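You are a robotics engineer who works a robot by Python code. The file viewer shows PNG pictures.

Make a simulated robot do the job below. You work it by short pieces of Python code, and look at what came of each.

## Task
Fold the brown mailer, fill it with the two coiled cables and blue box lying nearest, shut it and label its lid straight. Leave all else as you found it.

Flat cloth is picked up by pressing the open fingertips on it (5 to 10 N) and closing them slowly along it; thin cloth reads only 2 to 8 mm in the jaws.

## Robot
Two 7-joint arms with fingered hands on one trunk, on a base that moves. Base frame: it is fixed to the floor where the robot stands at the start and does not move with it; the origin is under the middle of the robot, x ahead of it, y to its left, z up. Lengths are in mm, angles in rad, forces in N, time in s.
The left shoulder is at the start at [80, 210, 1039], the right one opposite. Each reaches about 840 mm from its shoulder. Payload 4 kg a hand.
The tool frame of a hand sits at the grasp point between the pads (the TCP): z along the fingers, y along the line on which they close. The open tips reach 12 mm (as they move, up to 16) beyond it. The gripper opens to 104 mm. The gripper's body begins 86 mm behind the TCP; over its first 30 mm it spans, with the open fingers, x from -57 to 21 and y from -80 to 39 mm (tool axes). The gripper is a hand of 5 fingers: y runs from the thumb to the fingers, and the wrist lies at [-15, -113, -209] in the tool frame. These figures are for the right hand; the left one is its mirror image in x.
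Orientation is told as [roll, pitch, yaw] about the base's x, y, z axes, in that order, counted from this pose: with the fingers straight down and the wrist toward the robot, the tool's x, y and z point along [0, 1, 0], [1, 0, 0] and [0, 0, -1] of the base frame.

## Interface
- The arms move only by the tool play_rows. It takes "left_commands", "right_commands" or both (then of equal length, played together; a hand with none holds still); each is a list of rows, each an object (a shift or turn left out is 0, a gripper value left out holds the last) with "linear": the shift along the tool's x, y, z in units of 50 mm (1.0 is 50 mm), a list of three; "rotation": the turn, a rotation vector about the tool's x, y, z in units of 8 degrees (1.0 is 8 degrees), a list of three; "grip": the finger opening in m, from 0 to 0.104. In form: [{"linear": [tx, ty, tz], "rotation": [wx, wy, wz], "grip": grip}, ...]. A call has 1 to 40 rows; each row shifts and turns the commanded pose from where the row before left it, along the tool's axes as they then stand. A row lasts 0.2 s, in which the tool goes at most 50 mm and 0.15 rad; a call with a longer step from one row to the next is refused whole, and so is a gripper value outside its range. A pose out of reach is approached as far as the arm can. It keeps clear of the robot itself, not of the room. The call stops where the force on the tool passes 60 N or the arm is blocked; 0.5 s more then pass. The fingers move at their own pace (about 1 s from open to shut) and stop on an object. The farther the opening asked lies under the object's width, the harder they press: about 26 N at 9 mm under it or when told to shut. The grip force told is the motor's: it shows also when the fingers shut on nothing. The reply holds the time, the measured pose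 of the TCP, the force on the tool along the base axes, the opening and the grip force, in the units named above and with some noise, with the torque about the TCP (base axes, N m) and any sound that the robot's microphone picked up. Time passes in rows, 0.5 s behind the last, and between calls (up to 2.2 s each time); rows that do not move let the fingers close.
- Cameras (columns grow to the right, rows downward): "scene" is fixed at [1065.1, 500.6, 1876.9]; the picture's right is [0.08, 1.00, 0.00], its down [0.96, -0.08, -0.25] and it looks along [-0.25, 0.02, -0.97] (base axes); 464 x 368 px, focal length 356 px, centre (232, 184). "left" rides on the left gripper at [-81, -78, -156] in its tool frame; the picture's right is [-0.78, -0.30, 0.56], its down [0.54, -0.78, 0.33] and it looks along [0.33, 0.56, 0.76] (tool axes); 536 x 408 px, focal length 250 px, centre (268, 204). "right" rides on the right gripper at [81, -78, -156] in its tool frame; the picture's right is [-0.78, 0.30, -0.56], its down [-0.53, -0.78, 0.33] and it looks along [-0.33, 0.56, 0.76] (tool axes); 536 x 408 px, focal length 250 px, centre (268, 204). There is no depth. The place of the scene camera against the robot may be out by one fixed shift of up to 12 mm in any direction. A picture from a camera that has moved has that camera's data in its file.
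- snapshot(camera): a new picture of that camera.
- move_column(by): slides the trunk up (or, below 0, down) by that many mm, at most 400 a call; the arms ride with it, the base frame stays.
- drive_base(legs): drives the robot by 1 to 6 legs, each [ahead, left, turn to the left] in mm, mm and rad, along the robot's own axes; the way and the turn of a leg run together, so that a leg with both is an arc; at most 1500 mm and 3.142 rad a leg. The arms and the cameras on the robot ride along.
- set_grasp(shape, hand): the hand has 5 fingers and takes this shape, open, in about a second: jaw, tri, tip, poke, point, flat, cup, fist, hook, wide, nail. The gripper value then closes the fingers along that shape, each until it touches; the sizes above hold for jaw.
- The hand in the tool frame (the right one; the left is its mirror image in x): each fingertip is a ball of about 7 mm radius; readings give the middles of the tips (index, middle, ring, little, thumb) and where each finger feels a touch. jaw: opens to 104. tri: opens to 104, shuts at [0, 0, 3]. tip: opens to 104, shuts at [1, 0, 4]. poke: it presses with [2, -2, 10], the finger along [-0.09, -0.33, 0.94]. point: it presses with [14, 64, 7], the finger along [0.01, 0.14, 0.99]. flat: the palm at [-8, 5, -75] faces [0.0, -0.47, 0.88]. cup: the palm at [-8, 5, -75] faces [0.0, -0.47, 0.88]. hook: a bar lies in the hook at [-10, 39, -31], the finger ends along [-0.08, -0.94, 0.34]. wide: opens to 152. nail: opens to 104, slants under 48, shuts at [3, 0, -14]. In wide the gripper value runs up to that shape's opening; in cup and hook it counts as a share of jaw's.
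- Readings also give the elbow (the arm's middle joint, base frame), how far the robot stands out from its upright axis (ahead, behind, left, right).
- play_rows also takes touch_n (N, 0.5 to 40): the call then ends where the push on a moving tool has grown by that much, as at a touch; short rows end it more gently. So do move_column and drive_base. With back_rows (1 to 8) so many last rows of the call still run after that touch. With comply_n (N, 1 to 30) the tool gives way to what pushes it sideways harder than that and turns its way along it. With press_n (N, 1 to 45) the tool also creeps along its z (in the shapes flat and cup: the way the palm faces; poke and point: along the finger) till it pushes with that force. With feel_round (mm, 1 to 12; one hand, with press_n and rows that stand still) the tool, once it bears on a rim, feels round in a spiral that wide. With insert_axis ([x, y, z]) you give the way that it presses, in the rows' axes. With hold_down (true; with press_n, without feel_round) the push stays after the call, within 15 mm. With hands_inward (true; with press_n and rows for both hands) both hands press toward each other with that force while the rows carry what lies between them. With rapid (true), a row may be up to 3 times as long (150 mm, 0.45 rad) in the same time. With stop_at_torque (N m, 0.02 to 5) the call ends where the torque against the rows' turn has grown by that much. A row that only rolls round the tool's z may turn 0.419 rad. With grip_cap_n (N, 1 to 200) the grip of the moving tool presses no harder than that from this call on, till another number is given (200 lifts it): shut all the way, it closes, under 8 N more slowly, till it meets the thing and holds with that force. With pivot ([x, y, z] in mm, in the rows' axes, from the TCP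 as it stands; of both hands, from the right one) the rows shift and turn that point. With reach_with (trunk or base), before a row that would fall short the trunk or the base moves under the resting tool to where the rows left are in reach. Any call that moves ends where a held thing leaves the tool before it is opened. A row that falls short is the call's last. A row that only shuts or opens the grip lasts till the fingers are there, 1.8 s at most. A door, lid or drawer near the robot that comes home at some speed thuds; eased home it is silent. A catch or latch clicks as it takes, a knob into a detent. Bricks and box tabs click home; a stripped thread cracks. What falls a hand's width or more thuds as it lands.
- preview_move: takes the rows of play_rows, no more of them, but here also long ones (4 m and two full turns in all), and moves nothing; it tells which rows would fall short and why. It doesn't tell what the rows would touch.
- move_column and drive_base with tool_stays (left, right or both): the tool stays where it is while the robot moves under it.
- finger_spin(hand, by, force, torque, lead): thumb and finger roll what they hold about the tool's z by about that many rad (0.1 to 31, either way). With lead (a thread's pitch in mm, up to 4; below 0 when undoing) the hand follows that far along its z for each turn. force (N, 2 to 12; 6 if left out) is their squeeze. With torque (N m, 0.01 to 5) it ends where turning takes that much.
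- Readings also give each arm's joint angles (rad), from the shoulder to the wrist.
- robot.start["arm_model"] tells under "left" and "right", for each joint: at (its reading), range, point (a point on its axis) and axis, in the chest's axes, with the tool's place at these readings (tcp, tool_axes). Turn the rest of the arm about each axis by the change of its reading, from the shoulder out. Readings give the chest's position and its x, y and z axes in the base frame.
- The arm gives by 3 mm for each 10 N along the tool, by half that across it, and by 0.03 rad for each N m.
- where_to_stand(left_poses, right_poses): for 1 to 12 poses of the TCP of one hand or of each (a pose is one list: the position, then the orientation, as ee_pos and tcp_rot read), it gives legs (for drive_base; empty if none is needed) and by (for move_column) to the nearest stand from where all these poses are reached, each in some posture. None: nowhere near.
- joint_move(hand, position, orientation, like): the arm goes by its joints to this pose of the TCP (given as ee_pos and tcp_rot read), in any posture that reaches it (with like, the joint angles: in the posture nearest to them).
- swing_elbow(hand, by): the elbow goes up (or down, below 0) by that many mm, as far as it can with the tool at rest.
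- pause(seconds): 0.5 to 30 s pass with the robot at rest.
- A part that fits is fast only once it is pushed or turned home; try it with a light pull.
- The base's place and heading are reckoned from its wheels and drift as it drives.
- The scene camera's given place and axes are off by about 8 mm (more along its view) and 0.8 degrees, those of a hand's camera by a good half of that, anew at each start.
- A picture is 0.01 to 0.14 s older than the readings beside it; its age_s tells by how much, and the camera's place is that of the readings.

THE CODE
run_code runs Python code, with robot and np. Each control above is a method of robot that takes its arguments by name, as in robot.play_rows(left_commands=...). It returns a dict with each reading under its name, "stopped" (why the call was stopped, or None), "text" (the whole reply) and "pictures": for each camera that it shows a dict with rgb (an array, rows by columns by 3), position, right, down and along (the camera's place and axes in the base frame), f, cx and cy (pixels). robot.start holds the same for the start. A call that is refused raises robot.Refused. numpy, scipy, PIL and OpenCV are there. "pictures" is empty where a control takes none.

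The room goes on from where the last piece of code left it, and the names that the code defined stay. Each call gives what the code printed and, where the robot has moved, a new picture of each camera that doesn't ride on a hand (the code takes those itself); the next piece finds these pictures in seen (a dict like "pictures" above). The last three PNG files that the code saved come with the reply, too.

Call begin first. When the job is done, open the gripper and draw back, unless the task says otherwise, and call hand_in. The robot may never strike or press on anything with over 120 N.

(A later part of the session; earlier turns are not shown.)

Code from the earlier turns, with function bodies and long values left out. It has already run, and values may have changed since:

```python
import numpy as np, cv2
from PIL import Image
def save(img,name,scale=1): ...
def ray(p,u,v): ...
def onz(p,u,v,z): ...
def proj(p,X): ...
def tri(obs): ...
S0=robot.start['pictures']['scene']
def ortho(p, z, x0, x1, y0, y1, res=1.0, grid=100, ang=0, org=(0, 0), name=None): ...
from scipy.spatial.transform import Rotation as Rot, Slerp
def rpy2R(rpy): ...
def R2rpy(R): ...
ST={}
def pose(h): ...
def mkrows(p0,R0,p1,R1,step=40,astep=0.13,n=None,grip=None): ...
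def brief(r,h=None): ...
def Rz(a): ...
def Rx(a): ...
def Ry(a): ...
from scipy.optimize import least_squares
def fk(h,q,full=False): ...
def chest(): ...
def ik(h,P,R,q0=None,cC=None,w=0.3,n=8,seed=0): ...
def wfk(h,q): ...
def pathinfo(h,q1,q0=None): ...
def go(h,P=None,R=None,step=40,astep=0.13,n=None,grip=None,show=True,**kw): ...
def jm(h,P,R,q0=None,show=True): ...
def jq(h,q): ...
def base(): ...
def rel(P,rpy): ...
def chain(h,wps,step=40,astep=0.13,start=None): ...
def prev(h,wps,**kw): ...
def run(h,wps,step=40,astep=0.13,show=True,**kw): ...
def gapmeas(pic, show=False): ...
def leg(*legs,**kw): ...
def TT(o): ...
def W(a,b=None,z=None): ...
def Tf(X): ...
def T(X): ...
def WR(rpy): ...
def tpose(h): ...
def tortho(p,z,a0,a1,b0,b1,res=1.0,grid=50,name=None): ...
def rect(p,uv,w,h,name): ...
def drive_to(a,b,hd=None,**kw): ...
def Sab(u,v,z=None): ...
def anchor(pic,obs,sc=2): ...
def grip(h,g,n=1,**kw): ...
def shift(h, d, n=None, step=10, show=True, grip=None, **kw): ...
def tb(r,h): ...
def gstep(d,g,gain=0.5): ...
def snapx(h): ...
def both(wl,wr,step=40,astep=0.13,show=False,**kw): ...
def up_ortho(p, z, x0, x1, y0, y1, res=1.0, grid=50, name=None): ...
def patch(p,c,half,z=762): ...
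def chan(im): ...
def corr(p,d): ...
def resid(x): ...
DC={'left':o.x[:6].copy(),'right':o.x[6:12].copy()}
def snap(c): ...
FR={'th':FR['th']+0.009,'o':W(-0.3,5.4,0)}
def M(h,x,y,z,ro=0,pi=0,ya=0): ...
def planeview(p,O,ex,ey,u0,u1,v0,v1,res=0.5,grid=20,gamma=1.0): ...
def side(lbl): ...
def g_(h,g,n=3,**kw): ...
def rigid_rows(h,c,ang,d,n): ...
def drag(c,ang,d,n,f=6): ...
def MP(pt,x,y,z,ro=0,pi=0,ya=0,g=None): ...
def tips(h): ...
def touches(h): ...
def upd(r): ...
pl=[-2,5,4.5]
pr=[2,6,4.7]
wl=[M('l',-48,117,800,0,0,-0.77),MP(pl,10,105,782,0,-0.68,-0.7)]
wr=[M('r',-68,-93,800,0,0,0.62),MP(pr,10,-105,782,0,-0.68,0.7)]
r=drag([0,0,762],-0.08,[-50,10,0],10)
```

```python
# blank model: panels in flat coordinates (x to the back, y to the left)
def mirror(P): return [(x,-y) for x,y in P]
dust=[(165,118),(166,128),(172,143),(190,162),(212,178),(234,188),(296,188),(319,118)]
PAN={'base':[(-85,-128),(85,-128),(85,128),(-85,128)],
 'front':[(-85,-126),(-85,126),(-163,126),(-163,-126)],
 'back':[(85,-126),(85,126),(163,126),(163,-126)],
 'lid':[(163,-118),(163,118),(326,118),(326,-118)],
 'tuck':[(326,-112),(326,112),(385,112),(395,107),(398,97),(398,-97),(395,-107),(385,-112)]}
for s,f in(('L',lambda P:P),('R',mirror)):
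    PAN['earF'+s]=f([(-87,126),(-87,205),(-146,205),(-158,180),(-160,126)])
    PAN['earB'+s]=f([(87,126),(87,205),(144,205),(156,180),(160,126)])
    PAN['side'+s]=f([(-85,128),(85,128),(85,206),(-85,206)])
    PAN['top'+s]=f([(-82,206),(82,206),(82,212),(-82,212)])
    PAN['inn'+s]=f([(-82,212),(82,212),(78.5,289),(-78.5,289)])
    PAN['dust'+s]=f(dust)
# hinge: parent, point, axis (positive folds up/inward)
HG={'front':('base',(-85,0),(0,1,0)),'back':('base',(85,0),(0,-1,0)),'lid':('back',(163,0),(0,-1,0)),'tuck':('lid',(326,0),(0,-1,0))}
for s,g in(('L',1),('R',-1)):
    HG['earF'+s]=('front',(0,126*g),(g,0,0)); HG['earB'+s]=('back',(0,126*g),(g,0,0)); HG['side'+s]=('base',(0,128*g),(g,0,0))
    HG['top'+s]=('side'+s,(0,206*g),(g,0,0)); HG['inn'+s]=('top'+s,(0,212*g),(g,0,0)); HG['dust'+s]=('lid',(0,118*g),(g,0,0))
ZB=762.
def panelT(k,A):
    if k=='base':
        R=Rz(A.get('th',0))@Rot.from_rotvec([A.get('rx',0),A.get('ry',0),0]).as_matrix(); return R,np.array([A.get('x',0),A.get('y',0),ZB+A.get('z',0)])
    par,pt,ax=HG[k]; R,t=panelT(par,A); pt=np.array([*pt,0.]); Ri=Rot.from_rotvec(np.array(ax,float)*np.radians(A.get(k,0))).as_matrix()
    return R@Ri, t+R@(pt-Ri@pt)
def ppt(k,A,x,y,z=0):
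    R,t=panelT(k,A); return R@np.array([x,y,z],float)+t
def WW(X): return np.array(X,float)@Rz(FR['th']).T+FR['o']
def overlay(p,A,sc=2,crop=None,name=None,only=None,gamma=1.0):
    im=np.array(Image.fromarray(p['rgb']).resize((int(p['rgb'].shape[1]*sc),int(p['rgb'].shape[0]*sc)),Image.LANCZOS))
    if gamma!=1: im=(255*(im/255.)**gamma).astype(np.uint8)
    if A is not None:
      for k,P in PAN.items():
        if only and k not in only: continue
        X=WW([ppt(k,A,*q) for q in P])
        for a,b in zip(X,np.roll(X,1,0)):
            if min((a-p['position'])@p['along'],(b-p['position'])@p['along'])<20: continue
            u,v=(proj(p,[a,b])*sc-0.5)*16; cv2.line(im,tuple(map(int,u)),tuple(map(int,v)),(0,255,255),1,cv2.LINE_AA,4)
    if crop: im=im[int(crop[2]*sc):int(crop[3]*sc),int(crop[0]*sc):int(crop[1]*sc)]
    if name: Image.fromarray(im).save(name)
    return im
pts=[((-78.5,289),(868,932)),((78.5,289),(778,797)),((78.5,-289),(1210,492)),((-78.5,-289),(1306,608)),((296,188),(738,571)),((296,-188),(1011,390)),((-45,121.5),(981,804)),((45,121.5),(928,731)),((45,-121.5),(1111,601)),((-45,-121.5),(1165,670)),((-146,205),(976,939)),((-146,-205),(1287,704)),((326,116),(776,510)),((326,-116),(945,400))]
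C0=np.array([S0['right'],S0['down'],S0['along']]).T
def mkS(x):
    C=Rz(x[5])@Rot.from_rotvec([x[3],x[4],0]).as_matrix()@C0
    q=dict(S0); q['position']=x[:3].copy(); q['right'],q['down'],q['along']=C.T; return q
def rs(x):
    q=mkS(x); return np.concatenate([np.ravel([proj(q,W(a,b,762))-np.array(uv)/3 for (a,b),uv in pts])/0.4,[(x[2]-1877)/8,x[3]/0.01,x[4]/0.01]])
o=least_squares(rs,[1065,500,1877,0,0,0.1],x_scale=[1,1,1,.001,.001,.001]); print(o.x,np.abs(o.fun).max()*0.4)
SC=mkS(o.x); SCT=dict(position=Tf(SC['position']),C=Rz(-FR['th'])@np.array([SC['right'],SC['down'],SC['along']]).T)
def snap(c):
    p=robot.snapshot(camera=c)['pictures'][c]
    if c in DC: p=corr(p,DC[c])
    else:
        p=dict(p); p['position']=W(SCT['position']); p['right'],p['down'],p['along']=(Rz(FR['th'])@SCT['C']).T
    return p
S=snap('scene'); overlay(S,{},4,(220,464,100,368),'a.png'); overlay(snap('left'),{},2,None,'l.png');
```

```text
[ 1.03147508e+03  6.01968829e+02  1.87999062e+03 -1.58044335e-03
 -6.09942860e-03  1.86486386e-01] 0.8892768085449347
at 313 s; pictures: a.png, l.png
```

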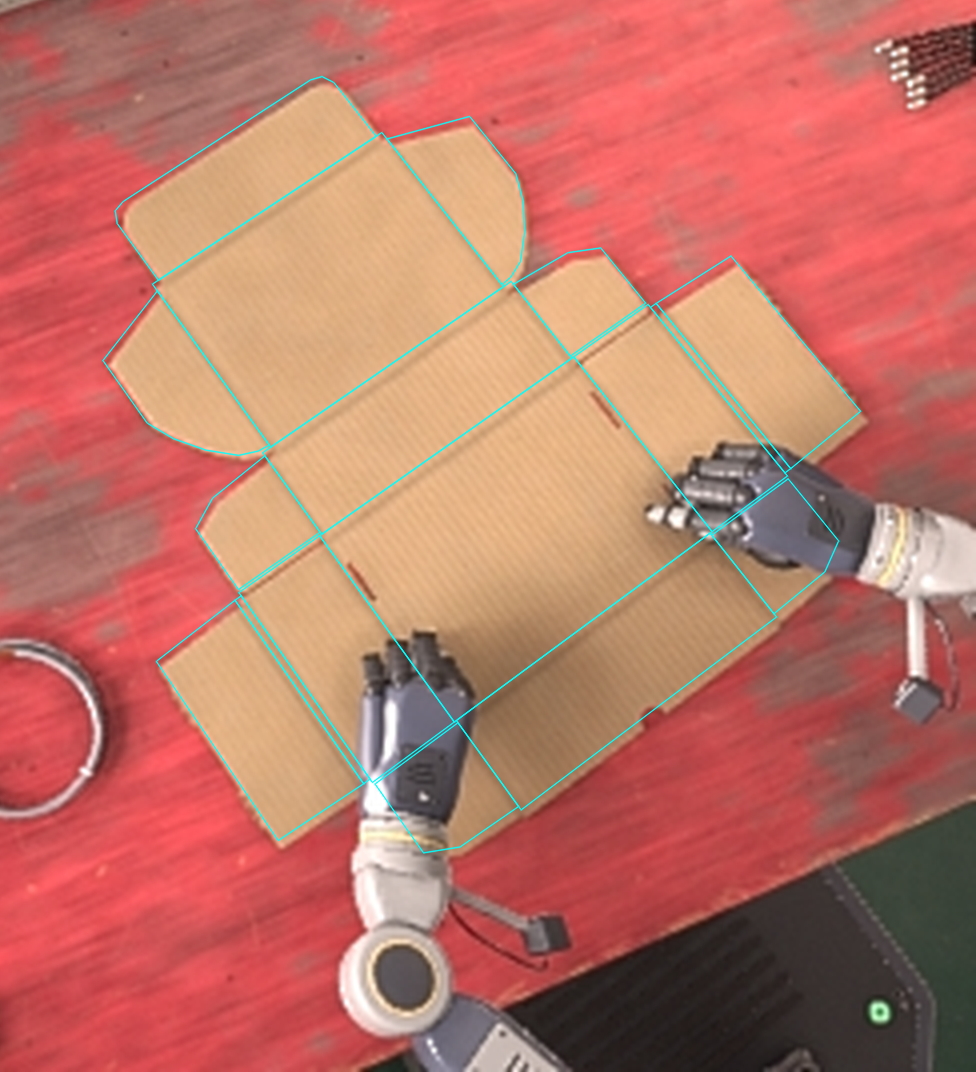

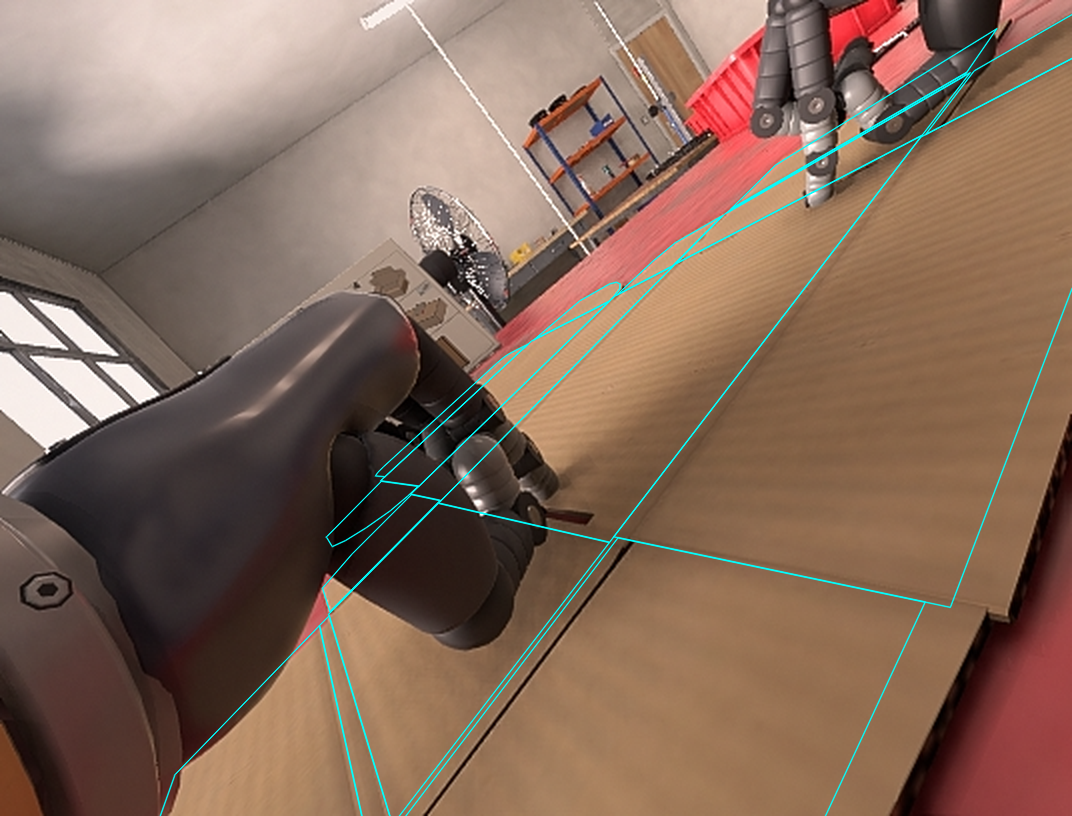

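```python
r=both([(pose('left')[0]+[0,0,40],None)],[(pose('right')[0]+[0,0,40],None)])
wl=[M('l',-190,60,830,0,-0.17,0)]; wr=[M('r',25,-45,810,0,0,1.5)]
if prev('left',wl) and prev('right',wr): both(wl,wr,show=True)
print(ST['left_joint angles'],T(ST['left_elbow']),ST['right_joint angles'],T(ST['right_elbow']))
upd(robot.set_grasp(shape='jaw',hand='right')); upd(robot.set_grasp(shape='nail',hand='left'))
for g in (0.056,0.052,0.048,0.044):
    g_('left',g); print(g,ST['left_grip_width'],ST['left_fingertips'][0],ST['left_fingertips'][4])
Lx=snap('left');Rx_=snap('right'); overlay(Lx,{'x':-6},2,None,'l.png');overlay(Rx_,{'x':-6},2,None,'r.png');
```

```text
8 every row is in reach
9 every row is in reach
left T [-191.    60.   831.4] [ 0.007 -0.171  0.   ] F [0.4 0.7 0.5] w 0.1 gf 0.3 touch None
right T [ 28.9 -44.4 811.3] [-1.000e-03  0.000e+00  1.504e+00] F [ 0.1  0.  -0.2] w 0.2 gf 0.1 touch None
[-0.271, -0.188, -0.403, 2.068, -0.571, -1.236, 0.653] [-564.5  240.9  903.2] [0.115, 1.019, -0.735, 0.609, 1.236, -1.312, -1.34] [-252.1 -248.  1024.8]
0.056 55.7 [0.6, 35.0, -7.7] [-0.8, -35.6, -8.1]
0.052 52.8 [-0.5, 31.7, -9.8] [-0.8, -32.3, -10.8]
0.048 48.1 [-0.9, 30.9, -14.0] [-1.5, -30.9, -14.8]
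0.044 43.2 [-1.3, 29.1, -13.5] [-0.7, -30.2, -14.6]
at 323 s; pictures: scene, l.png, r.png
```

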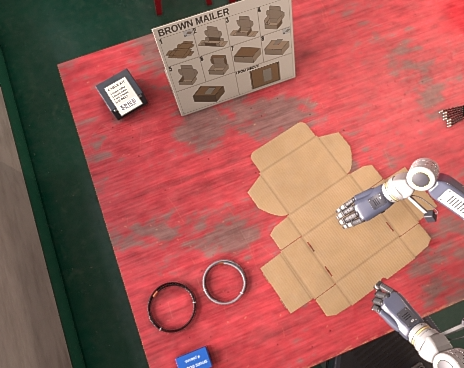

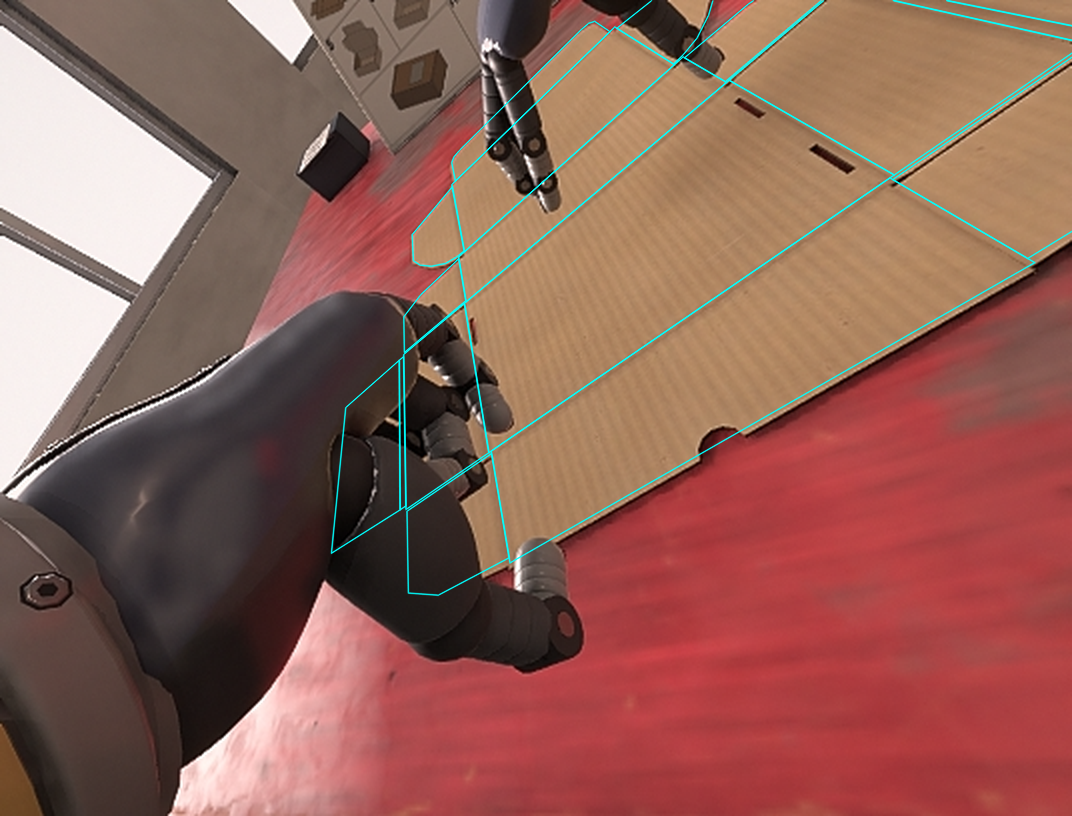

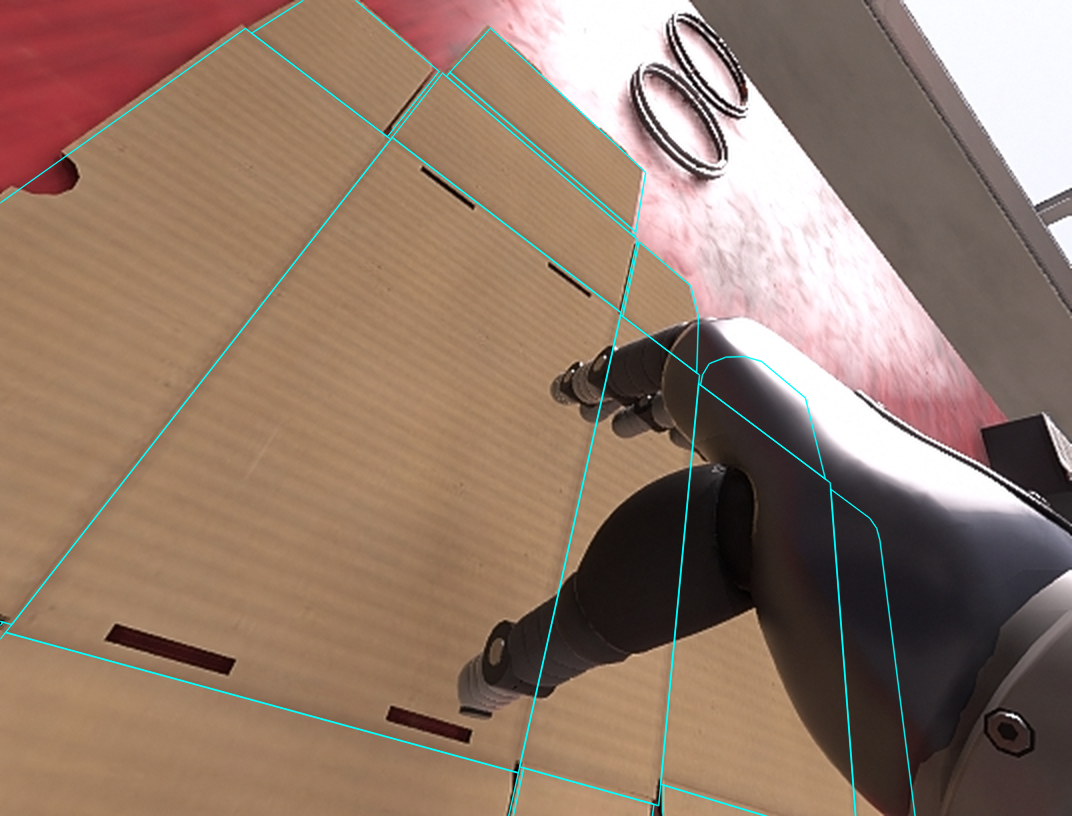

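```python
def reframe(dx,dy,dth):
    global FR
    P=W(SCT['position']); C=Rz(FR['th'])@SCT['C']
    FR={'th':FR['th']+dth,'o':W(dx,dy,0)}
    SCT['position']=Tf(P); SCT['C']=Rz(-FR['th'])@C
reframe(-6.5,0,0.002)
PAN['front']=[(-85,-126),(-85,126),(-164,126),(-164,-126)]
run('right',[M('r',15,-40,830,0,-0.015,1.4)],show=False)
r=upd(robot.move_column(by=-45)); print(r['chest position'],T(r['left_elbow']))
r=shift('right',[0,0,-20],step=3,touch_n=2)
r=upd(robot.play_rows(right_commands=[{}]*6,press_n=9,hold_down=True)); tb(r,'right'); print(touches('right'))
g_('left',0.051)
NT=np.array([-0.8,-26.5,-2.5])
run('left',[MP(NT,-176,25,772,0,-0.19,0)],show=False); tb(ST,'left'); print(tips('left')[[0,4]])
r=shift('left',[0,0,-16],step=2,touch_n=1.5); print(tips('left')[[0,4]],touches('left'))
Lx=snap('left');Rx_=snap('right'); overlay(Lx,{},2,None,'l.png');overlay(Rx_,{},2,None,'r.png');
```

```text
[1313.3, 1318.3, 1151.3] [-553.9  244.1  858.8]
right T [ 15.1 -40.2 773.9] [-1.000e-03 -1.900e-02  1.402e+00] F [-0.7  0.1  0.7] w 100.7 gf 0.1 touch None
  STOPPED stopped in row 6 (right hand): the force on the tool changed by as much as was asked; the commanded pose now lies on the row's line, as far along as the tool got
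right T [ 14.8 -41.5 772.6] [-0.006 -0.029  1.403] F [-2.2 -2.2  8.9] w 98.3 gf 0.0 touch [None, [-9.1, 62.4, 10.9], None, None, [-0.2, -60.0, 8.3]]
[None, [34.3, 18.8, 763.6], None, None, [5.1, -100.5, 762.6]]
left T [-148.7   25.5  776. ] [ 0.001 -0.183 -0.001] F [-0.3  0.8  0.1] w 50.8 gf 0.1 touch None
[[-119.27720749   25.42734813  794.36589492]
 [-183.17025328   25.28760213  781.32062104]]
left T [-149.4   25.9  761.1] [-0.    -0.183 -0.001] F [-0.3  0.4  1.3] w 50.6 gf 0.0 touch [None, None, None, None, [1.3, -34.3, -5.3]]
  STOPPED stopped in row 8 (left hand): the force on the tool changed by as much as was asked; the commanded pose now lies on the row's line, as far along as the tool got
[[-119.95326547   25.87928759  779.46590117]
 [-184.2359396    25.63870156  767.97590881]] [None, None, None, None, [-184.1, 27.2, 760.1]]
at 332 s; pictures: scene, l.png, r.png
```

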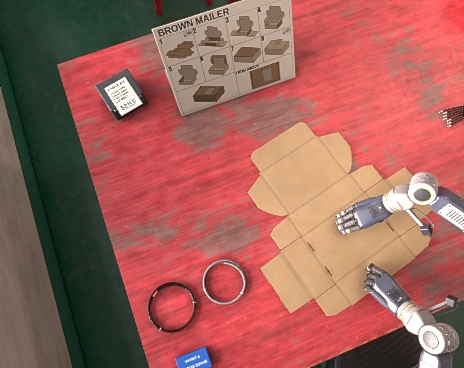

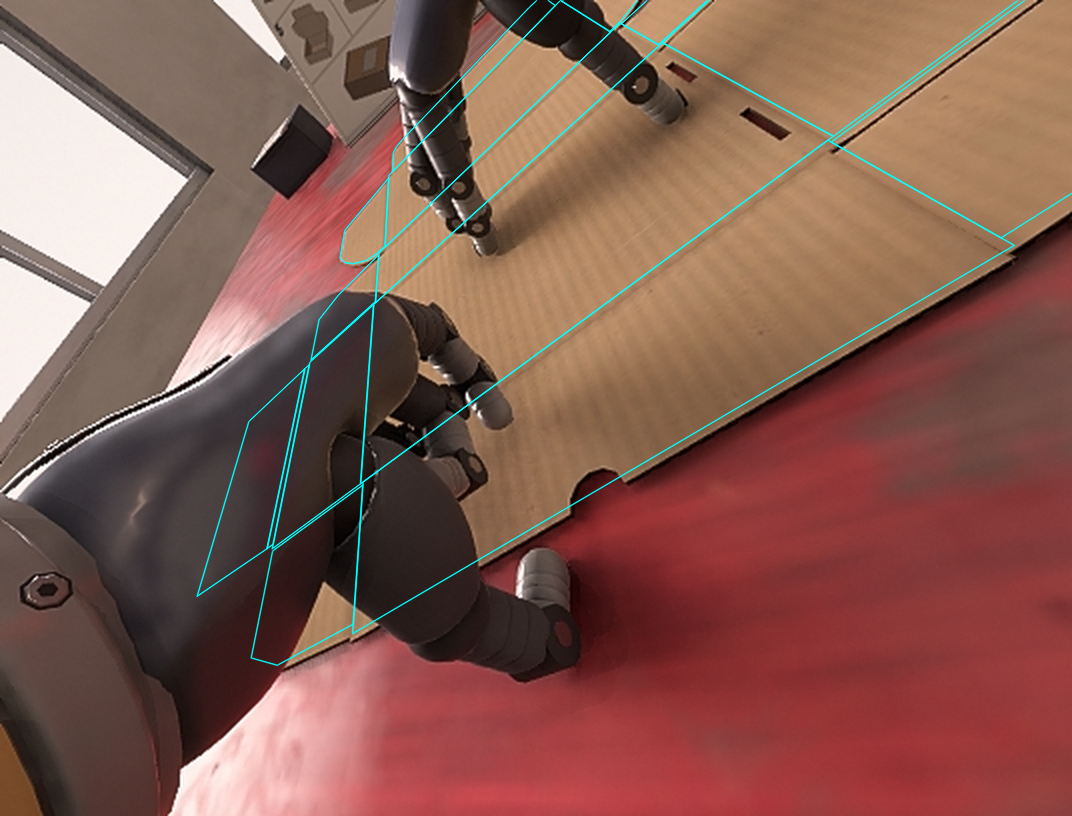

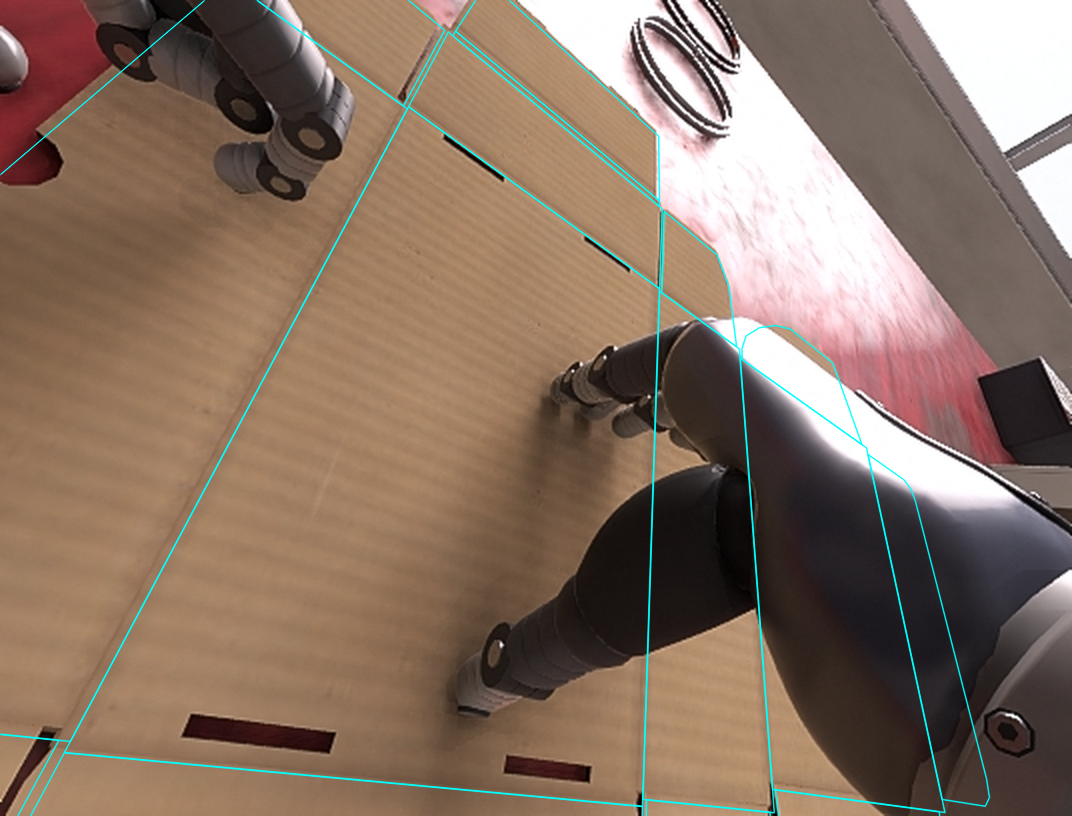

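```python
TB=np.array([-0.8,-32.5,-12.3])
print(ST['left_fingertips'][4])
run('left',[MP(TB,-180,27,770.5,0,-0.10,0)],show=False); tb(ST,'left')
r=shift('left',[0,0,-5],step=1,touch_n=2.0); print(tips('left')[[0,4]],touches('left'))
for i in range(4):
    r=shift('left',[3.5,0,0],step=1.2); print(np.round(tips('left')[4],1),touches('left'),np.round(Rz(-FR['th'])@np.array(r['right_force']),1))
    if np.linalg.norm(r['left_force'])>8: break
Lx=snap('left');Rx_=snap('right'); overlay(Lx,None,5,(220,360,200,350),'l.png');overlay(Rx_,None,5,(0,200,0,130),'r.png');
```

```text
[-0.3, -33.0, -13.1]
left T [-146.    29.8  761.7] [-0.001 -0.103 -0.001] F [-0.  -0.6 -0.7] w 50.5 gf 0.0 touch None
left T [-146.6   27.1  759.4] [-0.001 -0.103 -0.001] F [ 0.9 -0.5  1.8] w 51.1 gf 0.0 touch [None, None, None, None, [2.9, -28.6, -4.0]]
  STOPPED stopped in row 5 (left hand): the force on the tool changed by as much as was asked; the commanded pose now lies on the row's line, as far along as the tool got
[[-115.76896877   27.05243446  775.35370668]
 [-181.28210877   26.91358585  769.18530265]] [None, None, None, None, [-175.4, 30.0, 760.4]]
left T [-141.7   26.6  758.8] [-0.001 -0.103 -0.001] F [-1.2  0.2  2.6] w 51.1 gf 0.0 touch [None, None, None, None, [2.9, -29.5, -4.1]]
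[-175.9   26.4  767.2] [None, None, None, None, [-171.5, 29.6, 759.8]] [-1.1 -0.7  9.2]
left T [-140.3   27.5  759.4] [-0.001 -0.103 -0.001] F [0.2 0.4 0.8] w 50.9 gf 0.0 touch [None, None, None, None, [2.8, -29.6, -4.3]]
[-174.8   26.1  768.8] [None, None, None, None, [-170.2, 30.4, 760.6]] [ 0.3 -0.5  8.2]
left T [-137.    27.5  758.8] [-0.001 -0.103 -0.001] F [-1.9 -0.7  0.6] w 50.9 gf 0.1 touch [None, None, None, None, [1.4, -28.5, -6.4]]
[-171.1   27.6  768.4] [None, None, None, None, [-166.0, 28.9, 762.2]] [ 0.4 -0.5  8.4]
left T [-133.3   27.9  759. ] [-0.002 -0.101 -0.003] F [-5.5  0.6  3.3] w 50.9 gf 0.0 touch [None, None, None, None, [0.5, -30.3, -5.3]]
[-168.2   28.2  768.6] [None, None, None, None, [-164.0, 28.5, 761.2]] [ 1.6 -0.6 10.1]
at 340 s; pictures: scene, l.png, r.png
```

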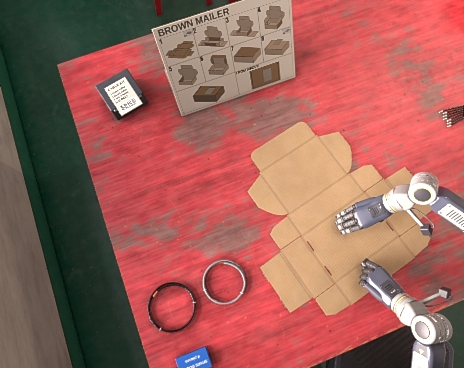

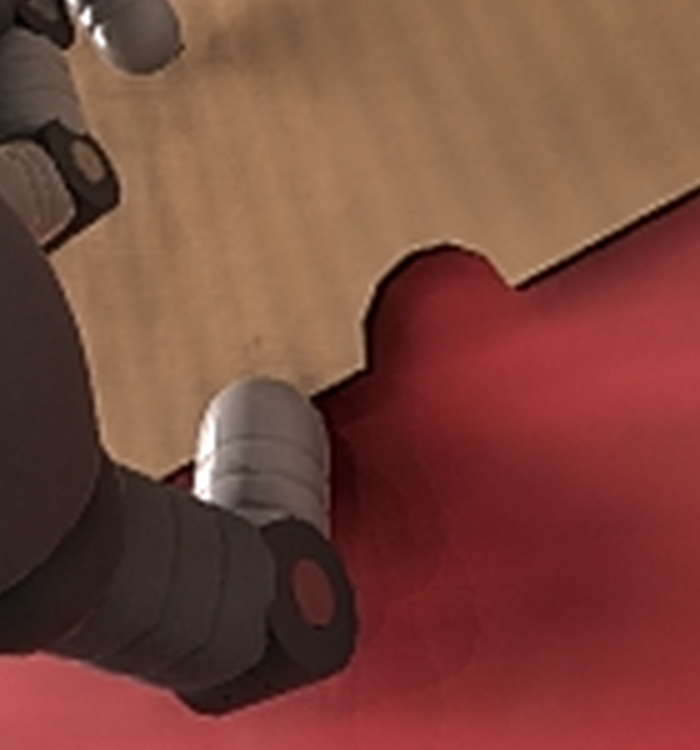

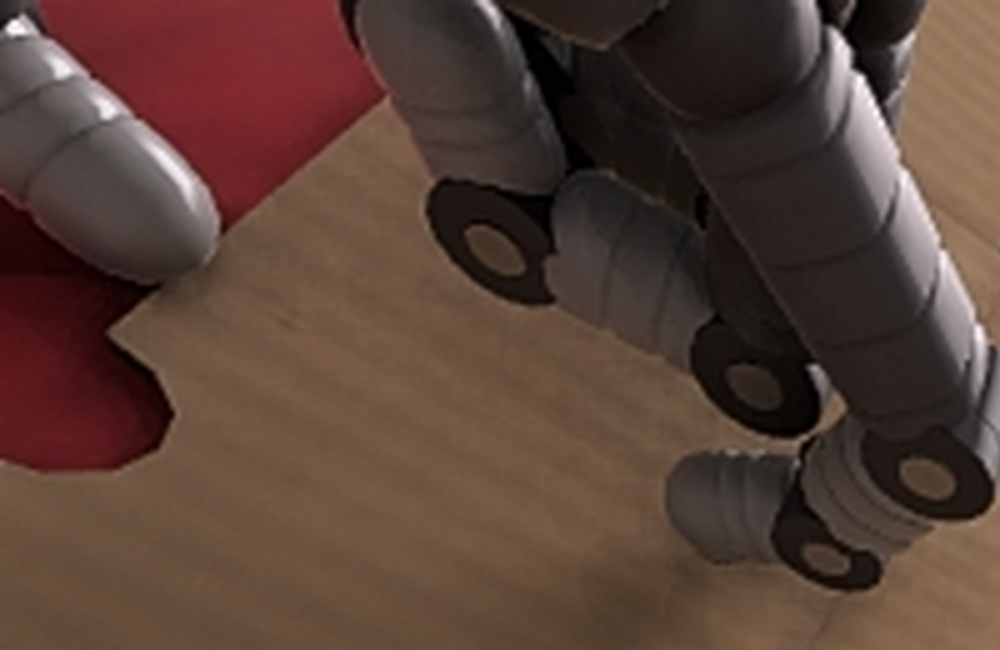

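```python
r=shift('left',[0.3,0,10],step=1.5); print(np.round(tips('left')[4],1),touches('left'),np.round(Rz(-FR['th'])@np.array(r['right_force']),1))
Lx=snap('left');Rx_=snap('right'); overlay(Lx,{},2,None,'l.png');overlay(Rx_,{},3,(0,300,0,330),'r.png');
```

```text
left T [-131.4   27.4  767.6] [-0.    -0.101 -0.001] F [-4.5  1.5 -1.6] w 50.5 gf 0.1 touch [None, None, None, None, [1.2, -29.3, -3.9]]
[-165.8   25.9  777.5] [None, None, None, None, [-161.0, 28.6, 768.5]] [ 2.3 -0.5  8.8]
at 344 s; pictures: scene, l.png, r.png
```

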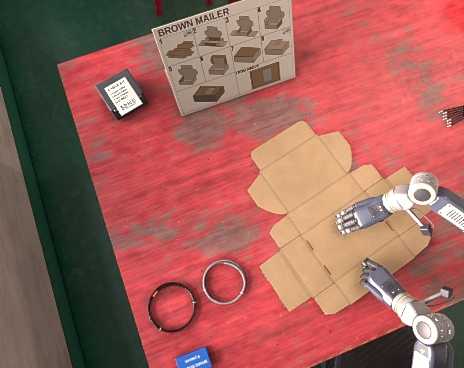

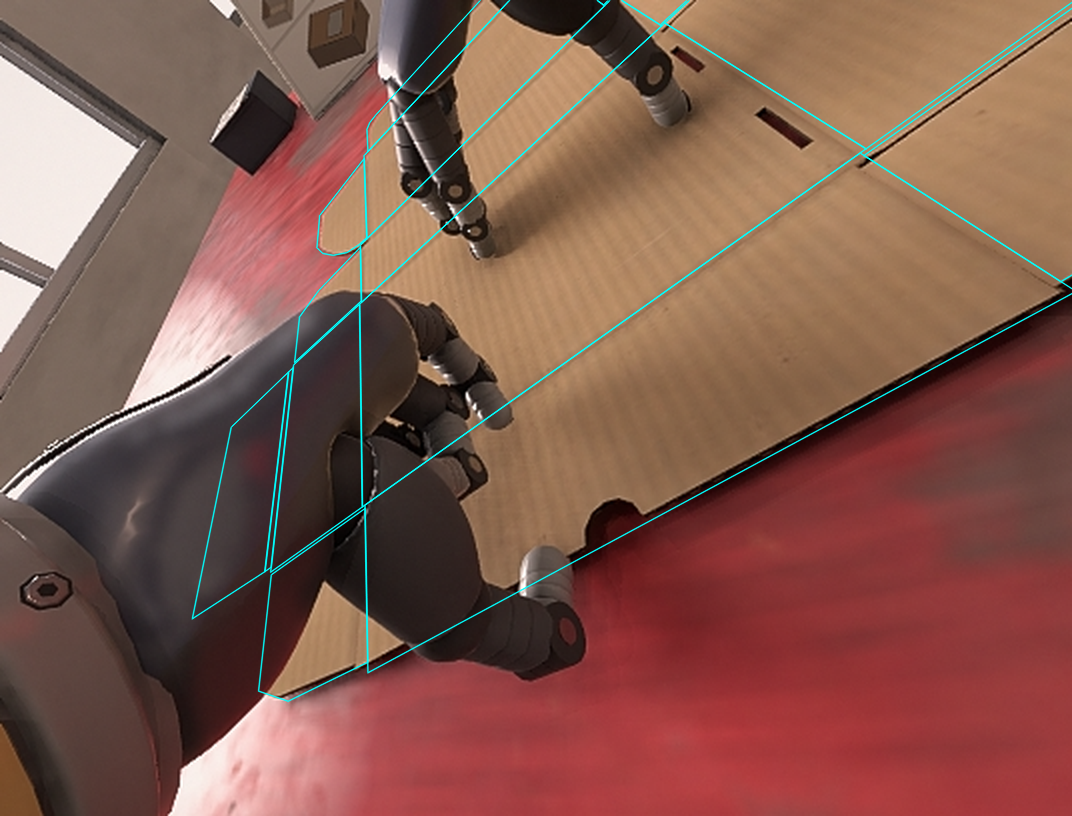

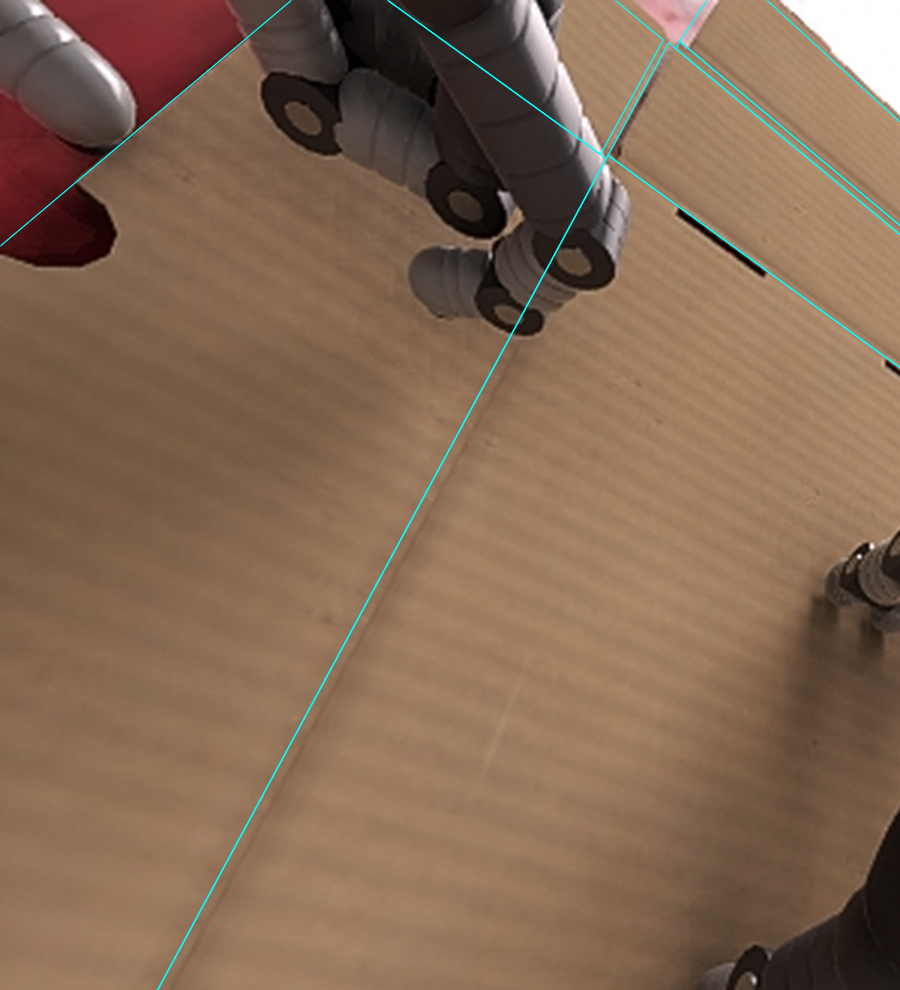

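```python
def arc_rows(h,pt,axis,ang,frac=1.0,toolpt=None,n=None,radial=0.0,start=None):
    # turn toolpt (tool coords) about the line (pt,axis) [work frame] by ang (deg); the hand turns by frac of it
    p,R=pose(h) if start is None else start; tp=np.zeros(3) if toolpt is None else np.array(toolpt,float)
    c=W(pt); ax=Rz(FR['th'])@np.array(axis,float); ax/=np.linalg.norm(ax); a=np.radians(ang)
    v=p+R@tp-c; vr=v-ax*(v@ax); n=n or max(2,int(abs(ang)/3)); rows=[]; pp,RR=p,R
    for i in range(1,n+1):
        s=i/n; Q=Rot.from_rotvec(ax*a*s).as_matrix(); R1=Rot.from_rotvec(ax*a*s*frac).as_matrix()@R
        p1=c+Q@(v+vr/np.linalg.norm(vr)*radial*s)-R1@tp
        rows+=mkrows(pp,RR,p1,R1,n=1); pp,RR=p1,R1
    return rows
def FF(h): return np.round(Rz(-FR['th'])@np.array(ST[h+'_force']),1)
def arc(h,*a,kw={},**k):
    rows=arc_rows(h,*a,**k)
    r=upd(robot.play_rows(**{h+'_commands':rows+[{}]*2},**kw)); tb(r,h); print('    touches',touches(h),'other F',FF('right' if h=='left' else 'left')); return r
for i in range(3):
    arc('left',(-83,0,762),(0,1,0),10,0.8,toolpt=[1,-29,-4],n=5)
Lx=snap('left');Rx_=snap('right'); overlay(Lx,{'x':2,'front':35},2,None,'l.png');overlay(Rx_,{'x':2,'front':35},2,None,'r.png');
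```

```text
left T [-129.4   26.7  778.2] [ 0.     0.034 -0.001] F [-0.  -0.5  0.2] w 50.8 gf 0.1 touch None
    touches None other F [ 1.  -1.   8.7]
left T [-123.7   29.2  787.7] [ 0.002  0.176 -0.001] F [ 0.7 -0.2 -0.2] w 50.8 gf 0.0 touch None
    touches None other F [ 1.5 -0.5  8.7]
left T [-119.2   27.6  793.5] [0.002 0.316 0.   ] F [ 0.5 -0.3 -0.7] w 50.8 gf 0.1 touch None
    touches None other F [ 1.6 -0.9  9.5]
at 351 s; pictures: scene, l.png, r.png
```

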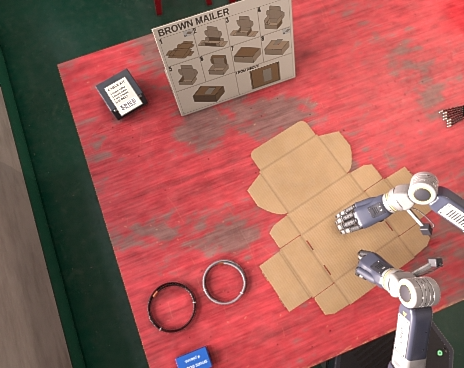

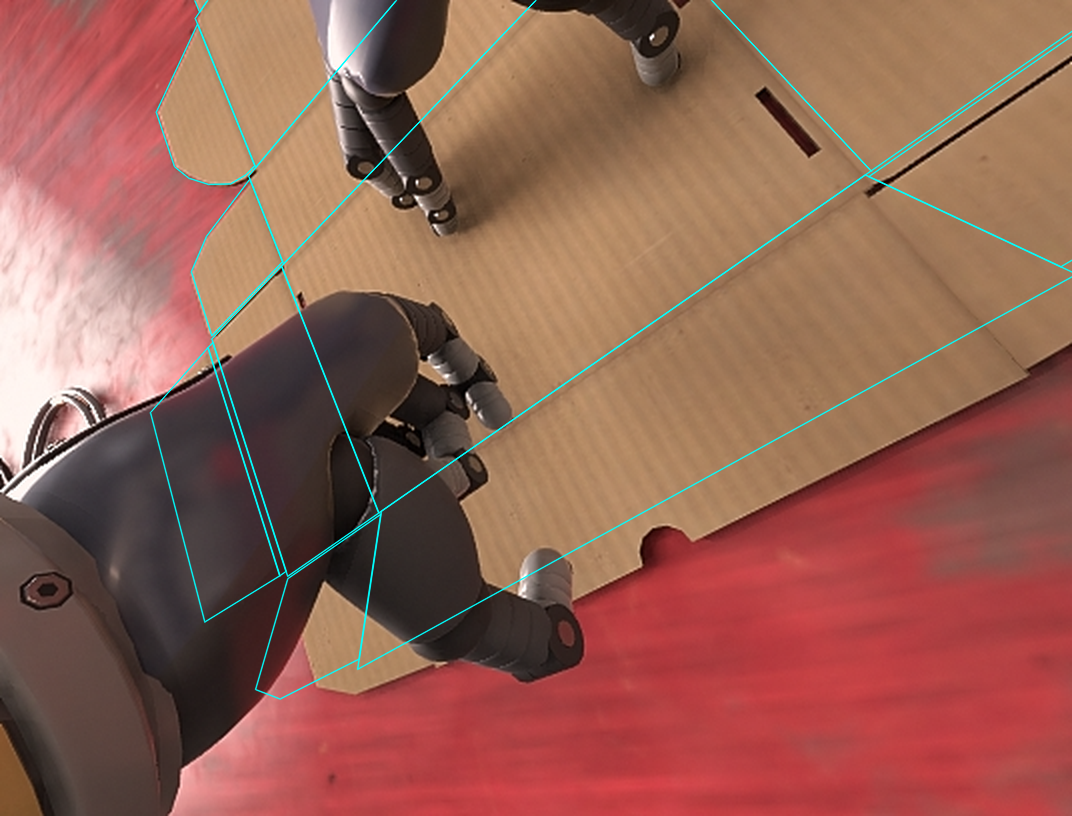

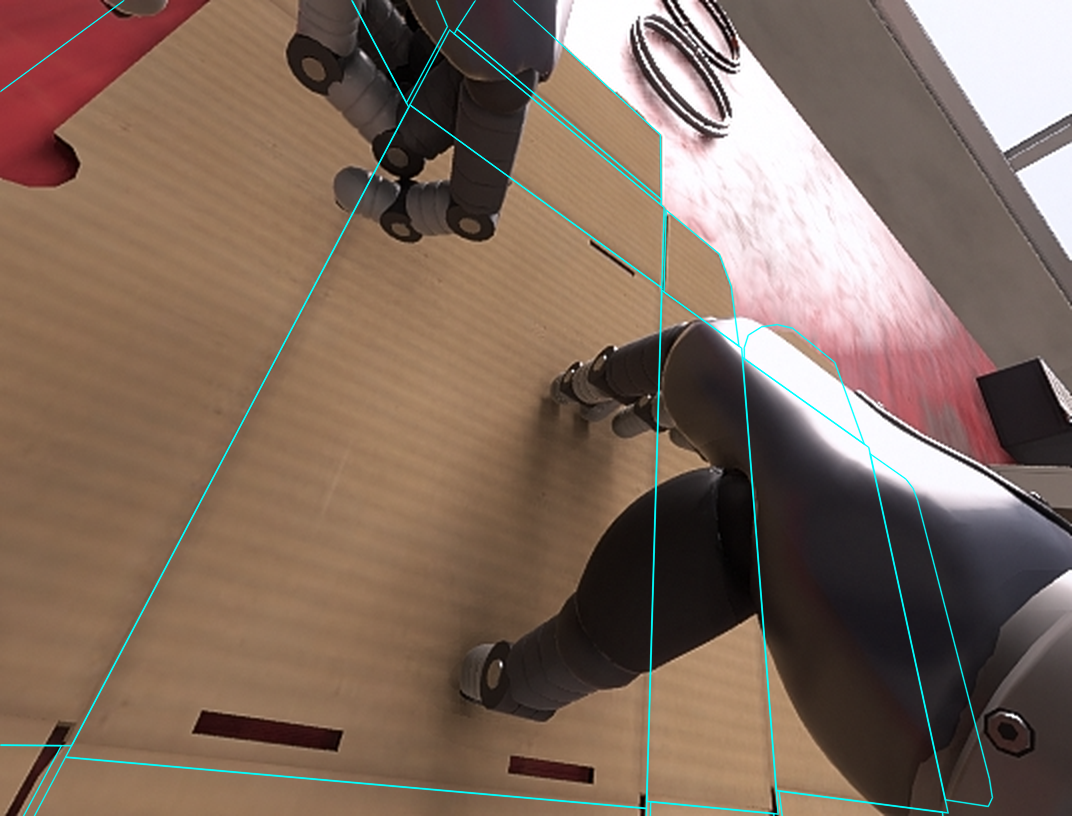

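```python
shift('right',[0,0,35],step=10)
upd(robot.set_grasp(shape='fist',hand='right')); print(ST['right_fingertips'])
run('right',[M('r',15,-20,790,0,0,1.4)],show=False)
r=shift('right',[0,0,-50],step=4,touch_n=2); print(touches('right'))
r=upd(robot.play_rows(right_commands=[{}]*8,press_n=20,hold_down=True)); tb(r,'right'); print(touches('right'))
run('left',[MP(TB,-185,27,800,0,-0.10,0)],show=False); g_('left',0.045); print(ST['left_fingertips'])
TB=np.array([-0.8,-30,-14.7])
run('left',[MP(TB,-180,27,772,0,-0.08,0)],show=False); tb(ST,'left')
r=shift('left',[0,0,-7],step=1,touch_n=2.0); print(tips('left')[[0,4]],touches('left'))
Lx=snap('left');Rx_=snap('right'); overlay(Lx,{},2,None,'l.png');overlay(Rx_,{},2,None,'r.png');
```

```text
right T [ 16.1 -41.2 802. ] [-0.003 -0.016  1.401] F [ 0.1 -0.8  0.3] w 102.9 gf 0.0 touch None
[[6.1, -5.7, -53.1], [-9.5, -7.6, -54.9], [-25.4, -10.2, -59.9], [-37.8, -12.1, -61.2], [20.0, 19.4, -18.8]]
right T [ 15.7 -19.9 750.7] [-1.000e-03  5.000e-03  1.403e+00] F [ 1.  -0.4  0.8] w 0.3 gf 0.0 touch [None, None, None, None, [16.3, 16.1, -11.8]]
  STOPPED stopped in row 12 (right hand): the force on the tool changed by as much as was asked; the commanded pose now lies on the row's line, as far along as the tool got
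[None, None, None, None, [2.3, -1.3, 762.4]]
right T [ 15.3 -22.2 748.2] [ 1.000e-03 -1.900e-02  1.405e+00] F [-5.5 -6.2 21.7] w 0.3 gf 0.0 touch [None, None, None, None, [15.8, 18.4, -14.2]]
[None, None, None, None, [2.7, -1.7, 762.8]]
[[-1.2, 29.8, -14.3], [9.1, -4.2, -47.1], [25.0, -8.0, -55.1], [37.8, -7.2, -62.2], [-0.6, -31.3, -14.1]]
left T [-149.1   25.5  759. ] [ 0.006 -0.084 -0.003] F [-0.   1.1 -0.3] w 45.5 gf 0.0 touch None
left T [-148.8   26.   756.6] [ 0.006 -0.084 -0.001] F [-0.6 -0.1  0. ] w 45.5 gf 0.0 touch None
  STOPPED stopped in row 5 (left hand): the force on the tool changed by as much as was asked; the commanded pose now lies on the row's line, as far along as the tool got
[[-120.28008874   24.71880112  773.34240547]
 [-180.86560239   24.97479456  768.24240518]] None
at 367 s; pictures: scene, l.png, r.png
```

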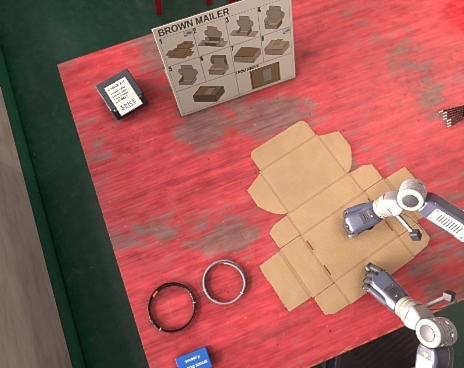

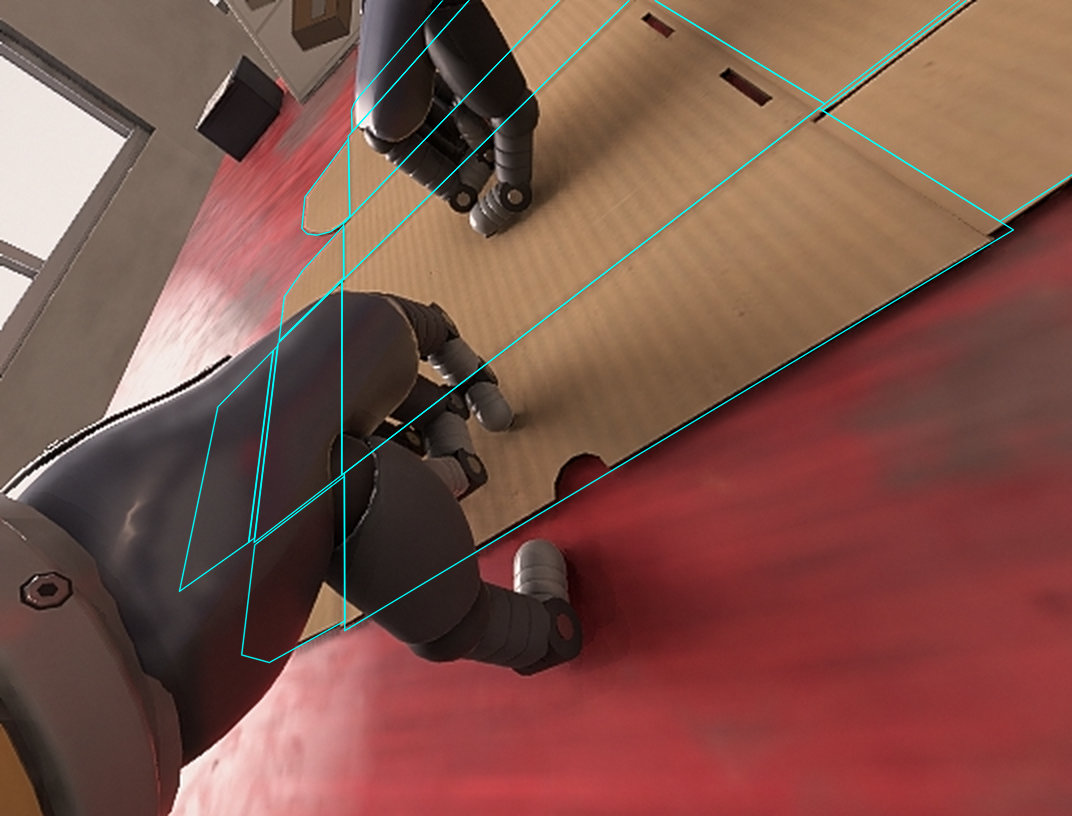

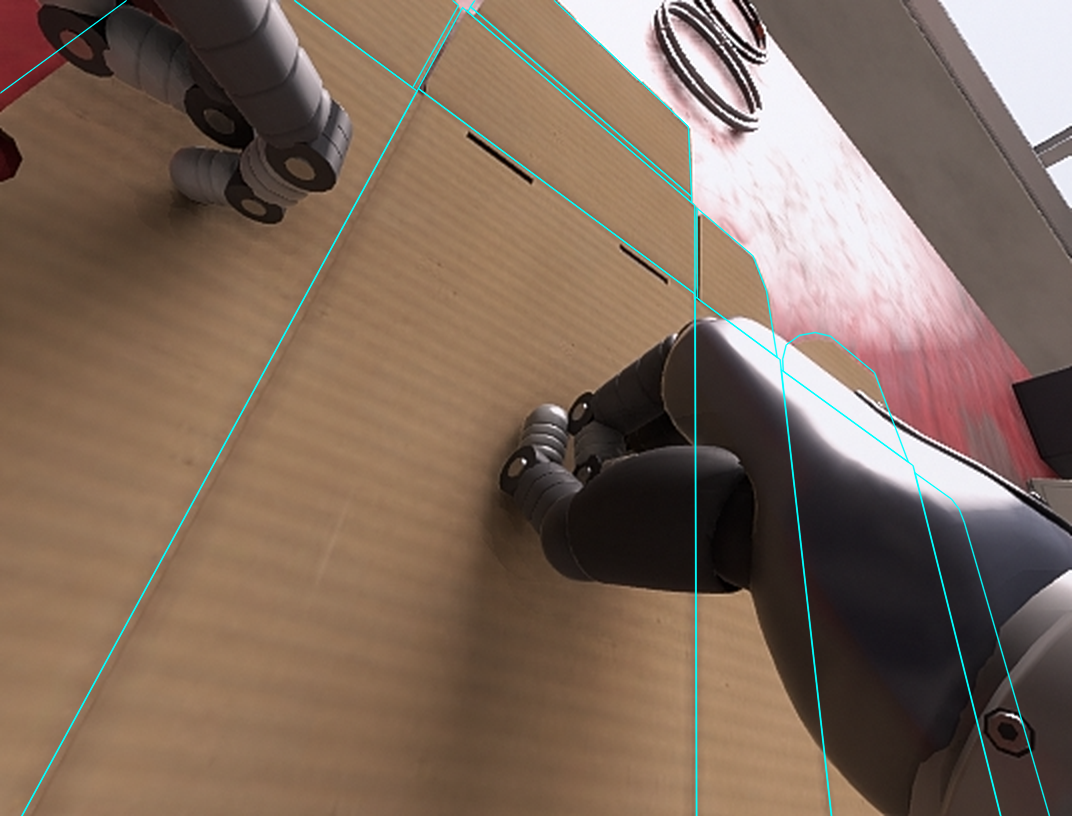

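```python
def srows(h,d,n):
    p,R=pose(h); return mkrows(p,R,p+Rz(FR['th'])@np.array(d,float),R,n=n)
def play(h,rows,**kw):
    r=upd(robot.play_rows(**{h+'_commands':rows},**kw)); tb(r,h); print('    tips',np.round(tips(h)[[0,4]],1).tolist(),'touches',touches(h),'other F',FF('right' if h=='left' else 'left')); return r
play('left',[{}]*3+srows('left',[10,0,0],6)+[{}]*2,press_n=3)
for i in range(3):
    play('left',srows('left',[2.5,0,0],3)+[{}]*2,press_n=3)
    if abs(FF('left')[0])>6: break
Lx=snap('left'); overlay(Lx,None,5,(220,360,200,350),'l.png');
```

```text
left T [-140.4   25.6  756.2] [ 0.009 -0.083  0.   ] F [-0.7 -0.3  0.7] w 44.5 gf 0.0 touch [None, None, None, None, [1.9, -33.4, -7.0]]
    tips [[-111.9, 24.3, 772.9], [-171.4, 24.4, 768.8]] touches [None, None, None, None, [-174.2, 27.4, 760.4]] other F [-5.3 -2.7 19.7]
left T [-135.6   24.3  755.4] [ 0.009 -0.083  0.   ] F [-0.4  0.7  2.6] w 45.3 gf 0.1 touch [None, None, None, None, [2.0, -31.0, -7.1]]
    tips [[-107.1, 23.0, 772.1], [-167.9, 23.4, 767.9]] touches [None, None, None, None, [-167.1, 26.2, 759.9]] other F [-4.3 -2.5 19.9]
left T [-136.    24.6  755.6] [ 0.009 -0.083  0.   ] F [-3.4  0.4  3.9] w 45.5 gf 0.1 touch [None, None, None, None, [0.2, -27.7, -8.1]]
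    tips [[-107.5, 23.2, 772.3], [-168.4, 23.6, 768.1]] touches [None, None, None, None, [-164.3, 24.7, 761.4]] other F [-4.5 -2.6 19. ]
left T [-134.8   24.9  755.6] [ 0.009 -0.081 -0.002] F [-5.3  0.7  2.7] w 45.2 gf 0.1 touch [None, None, None, None, [1.3, -27.2, -6.7]]
    tips [[-106.3, 23.5, 772.3], [-167.2, 24.0, 768.1]] touches [None, None, None, None, [-162.5, 26.2, 760.1]] other F [-3.3 -4.  19. ]
at 373 s; pictures: scene, l.png
```

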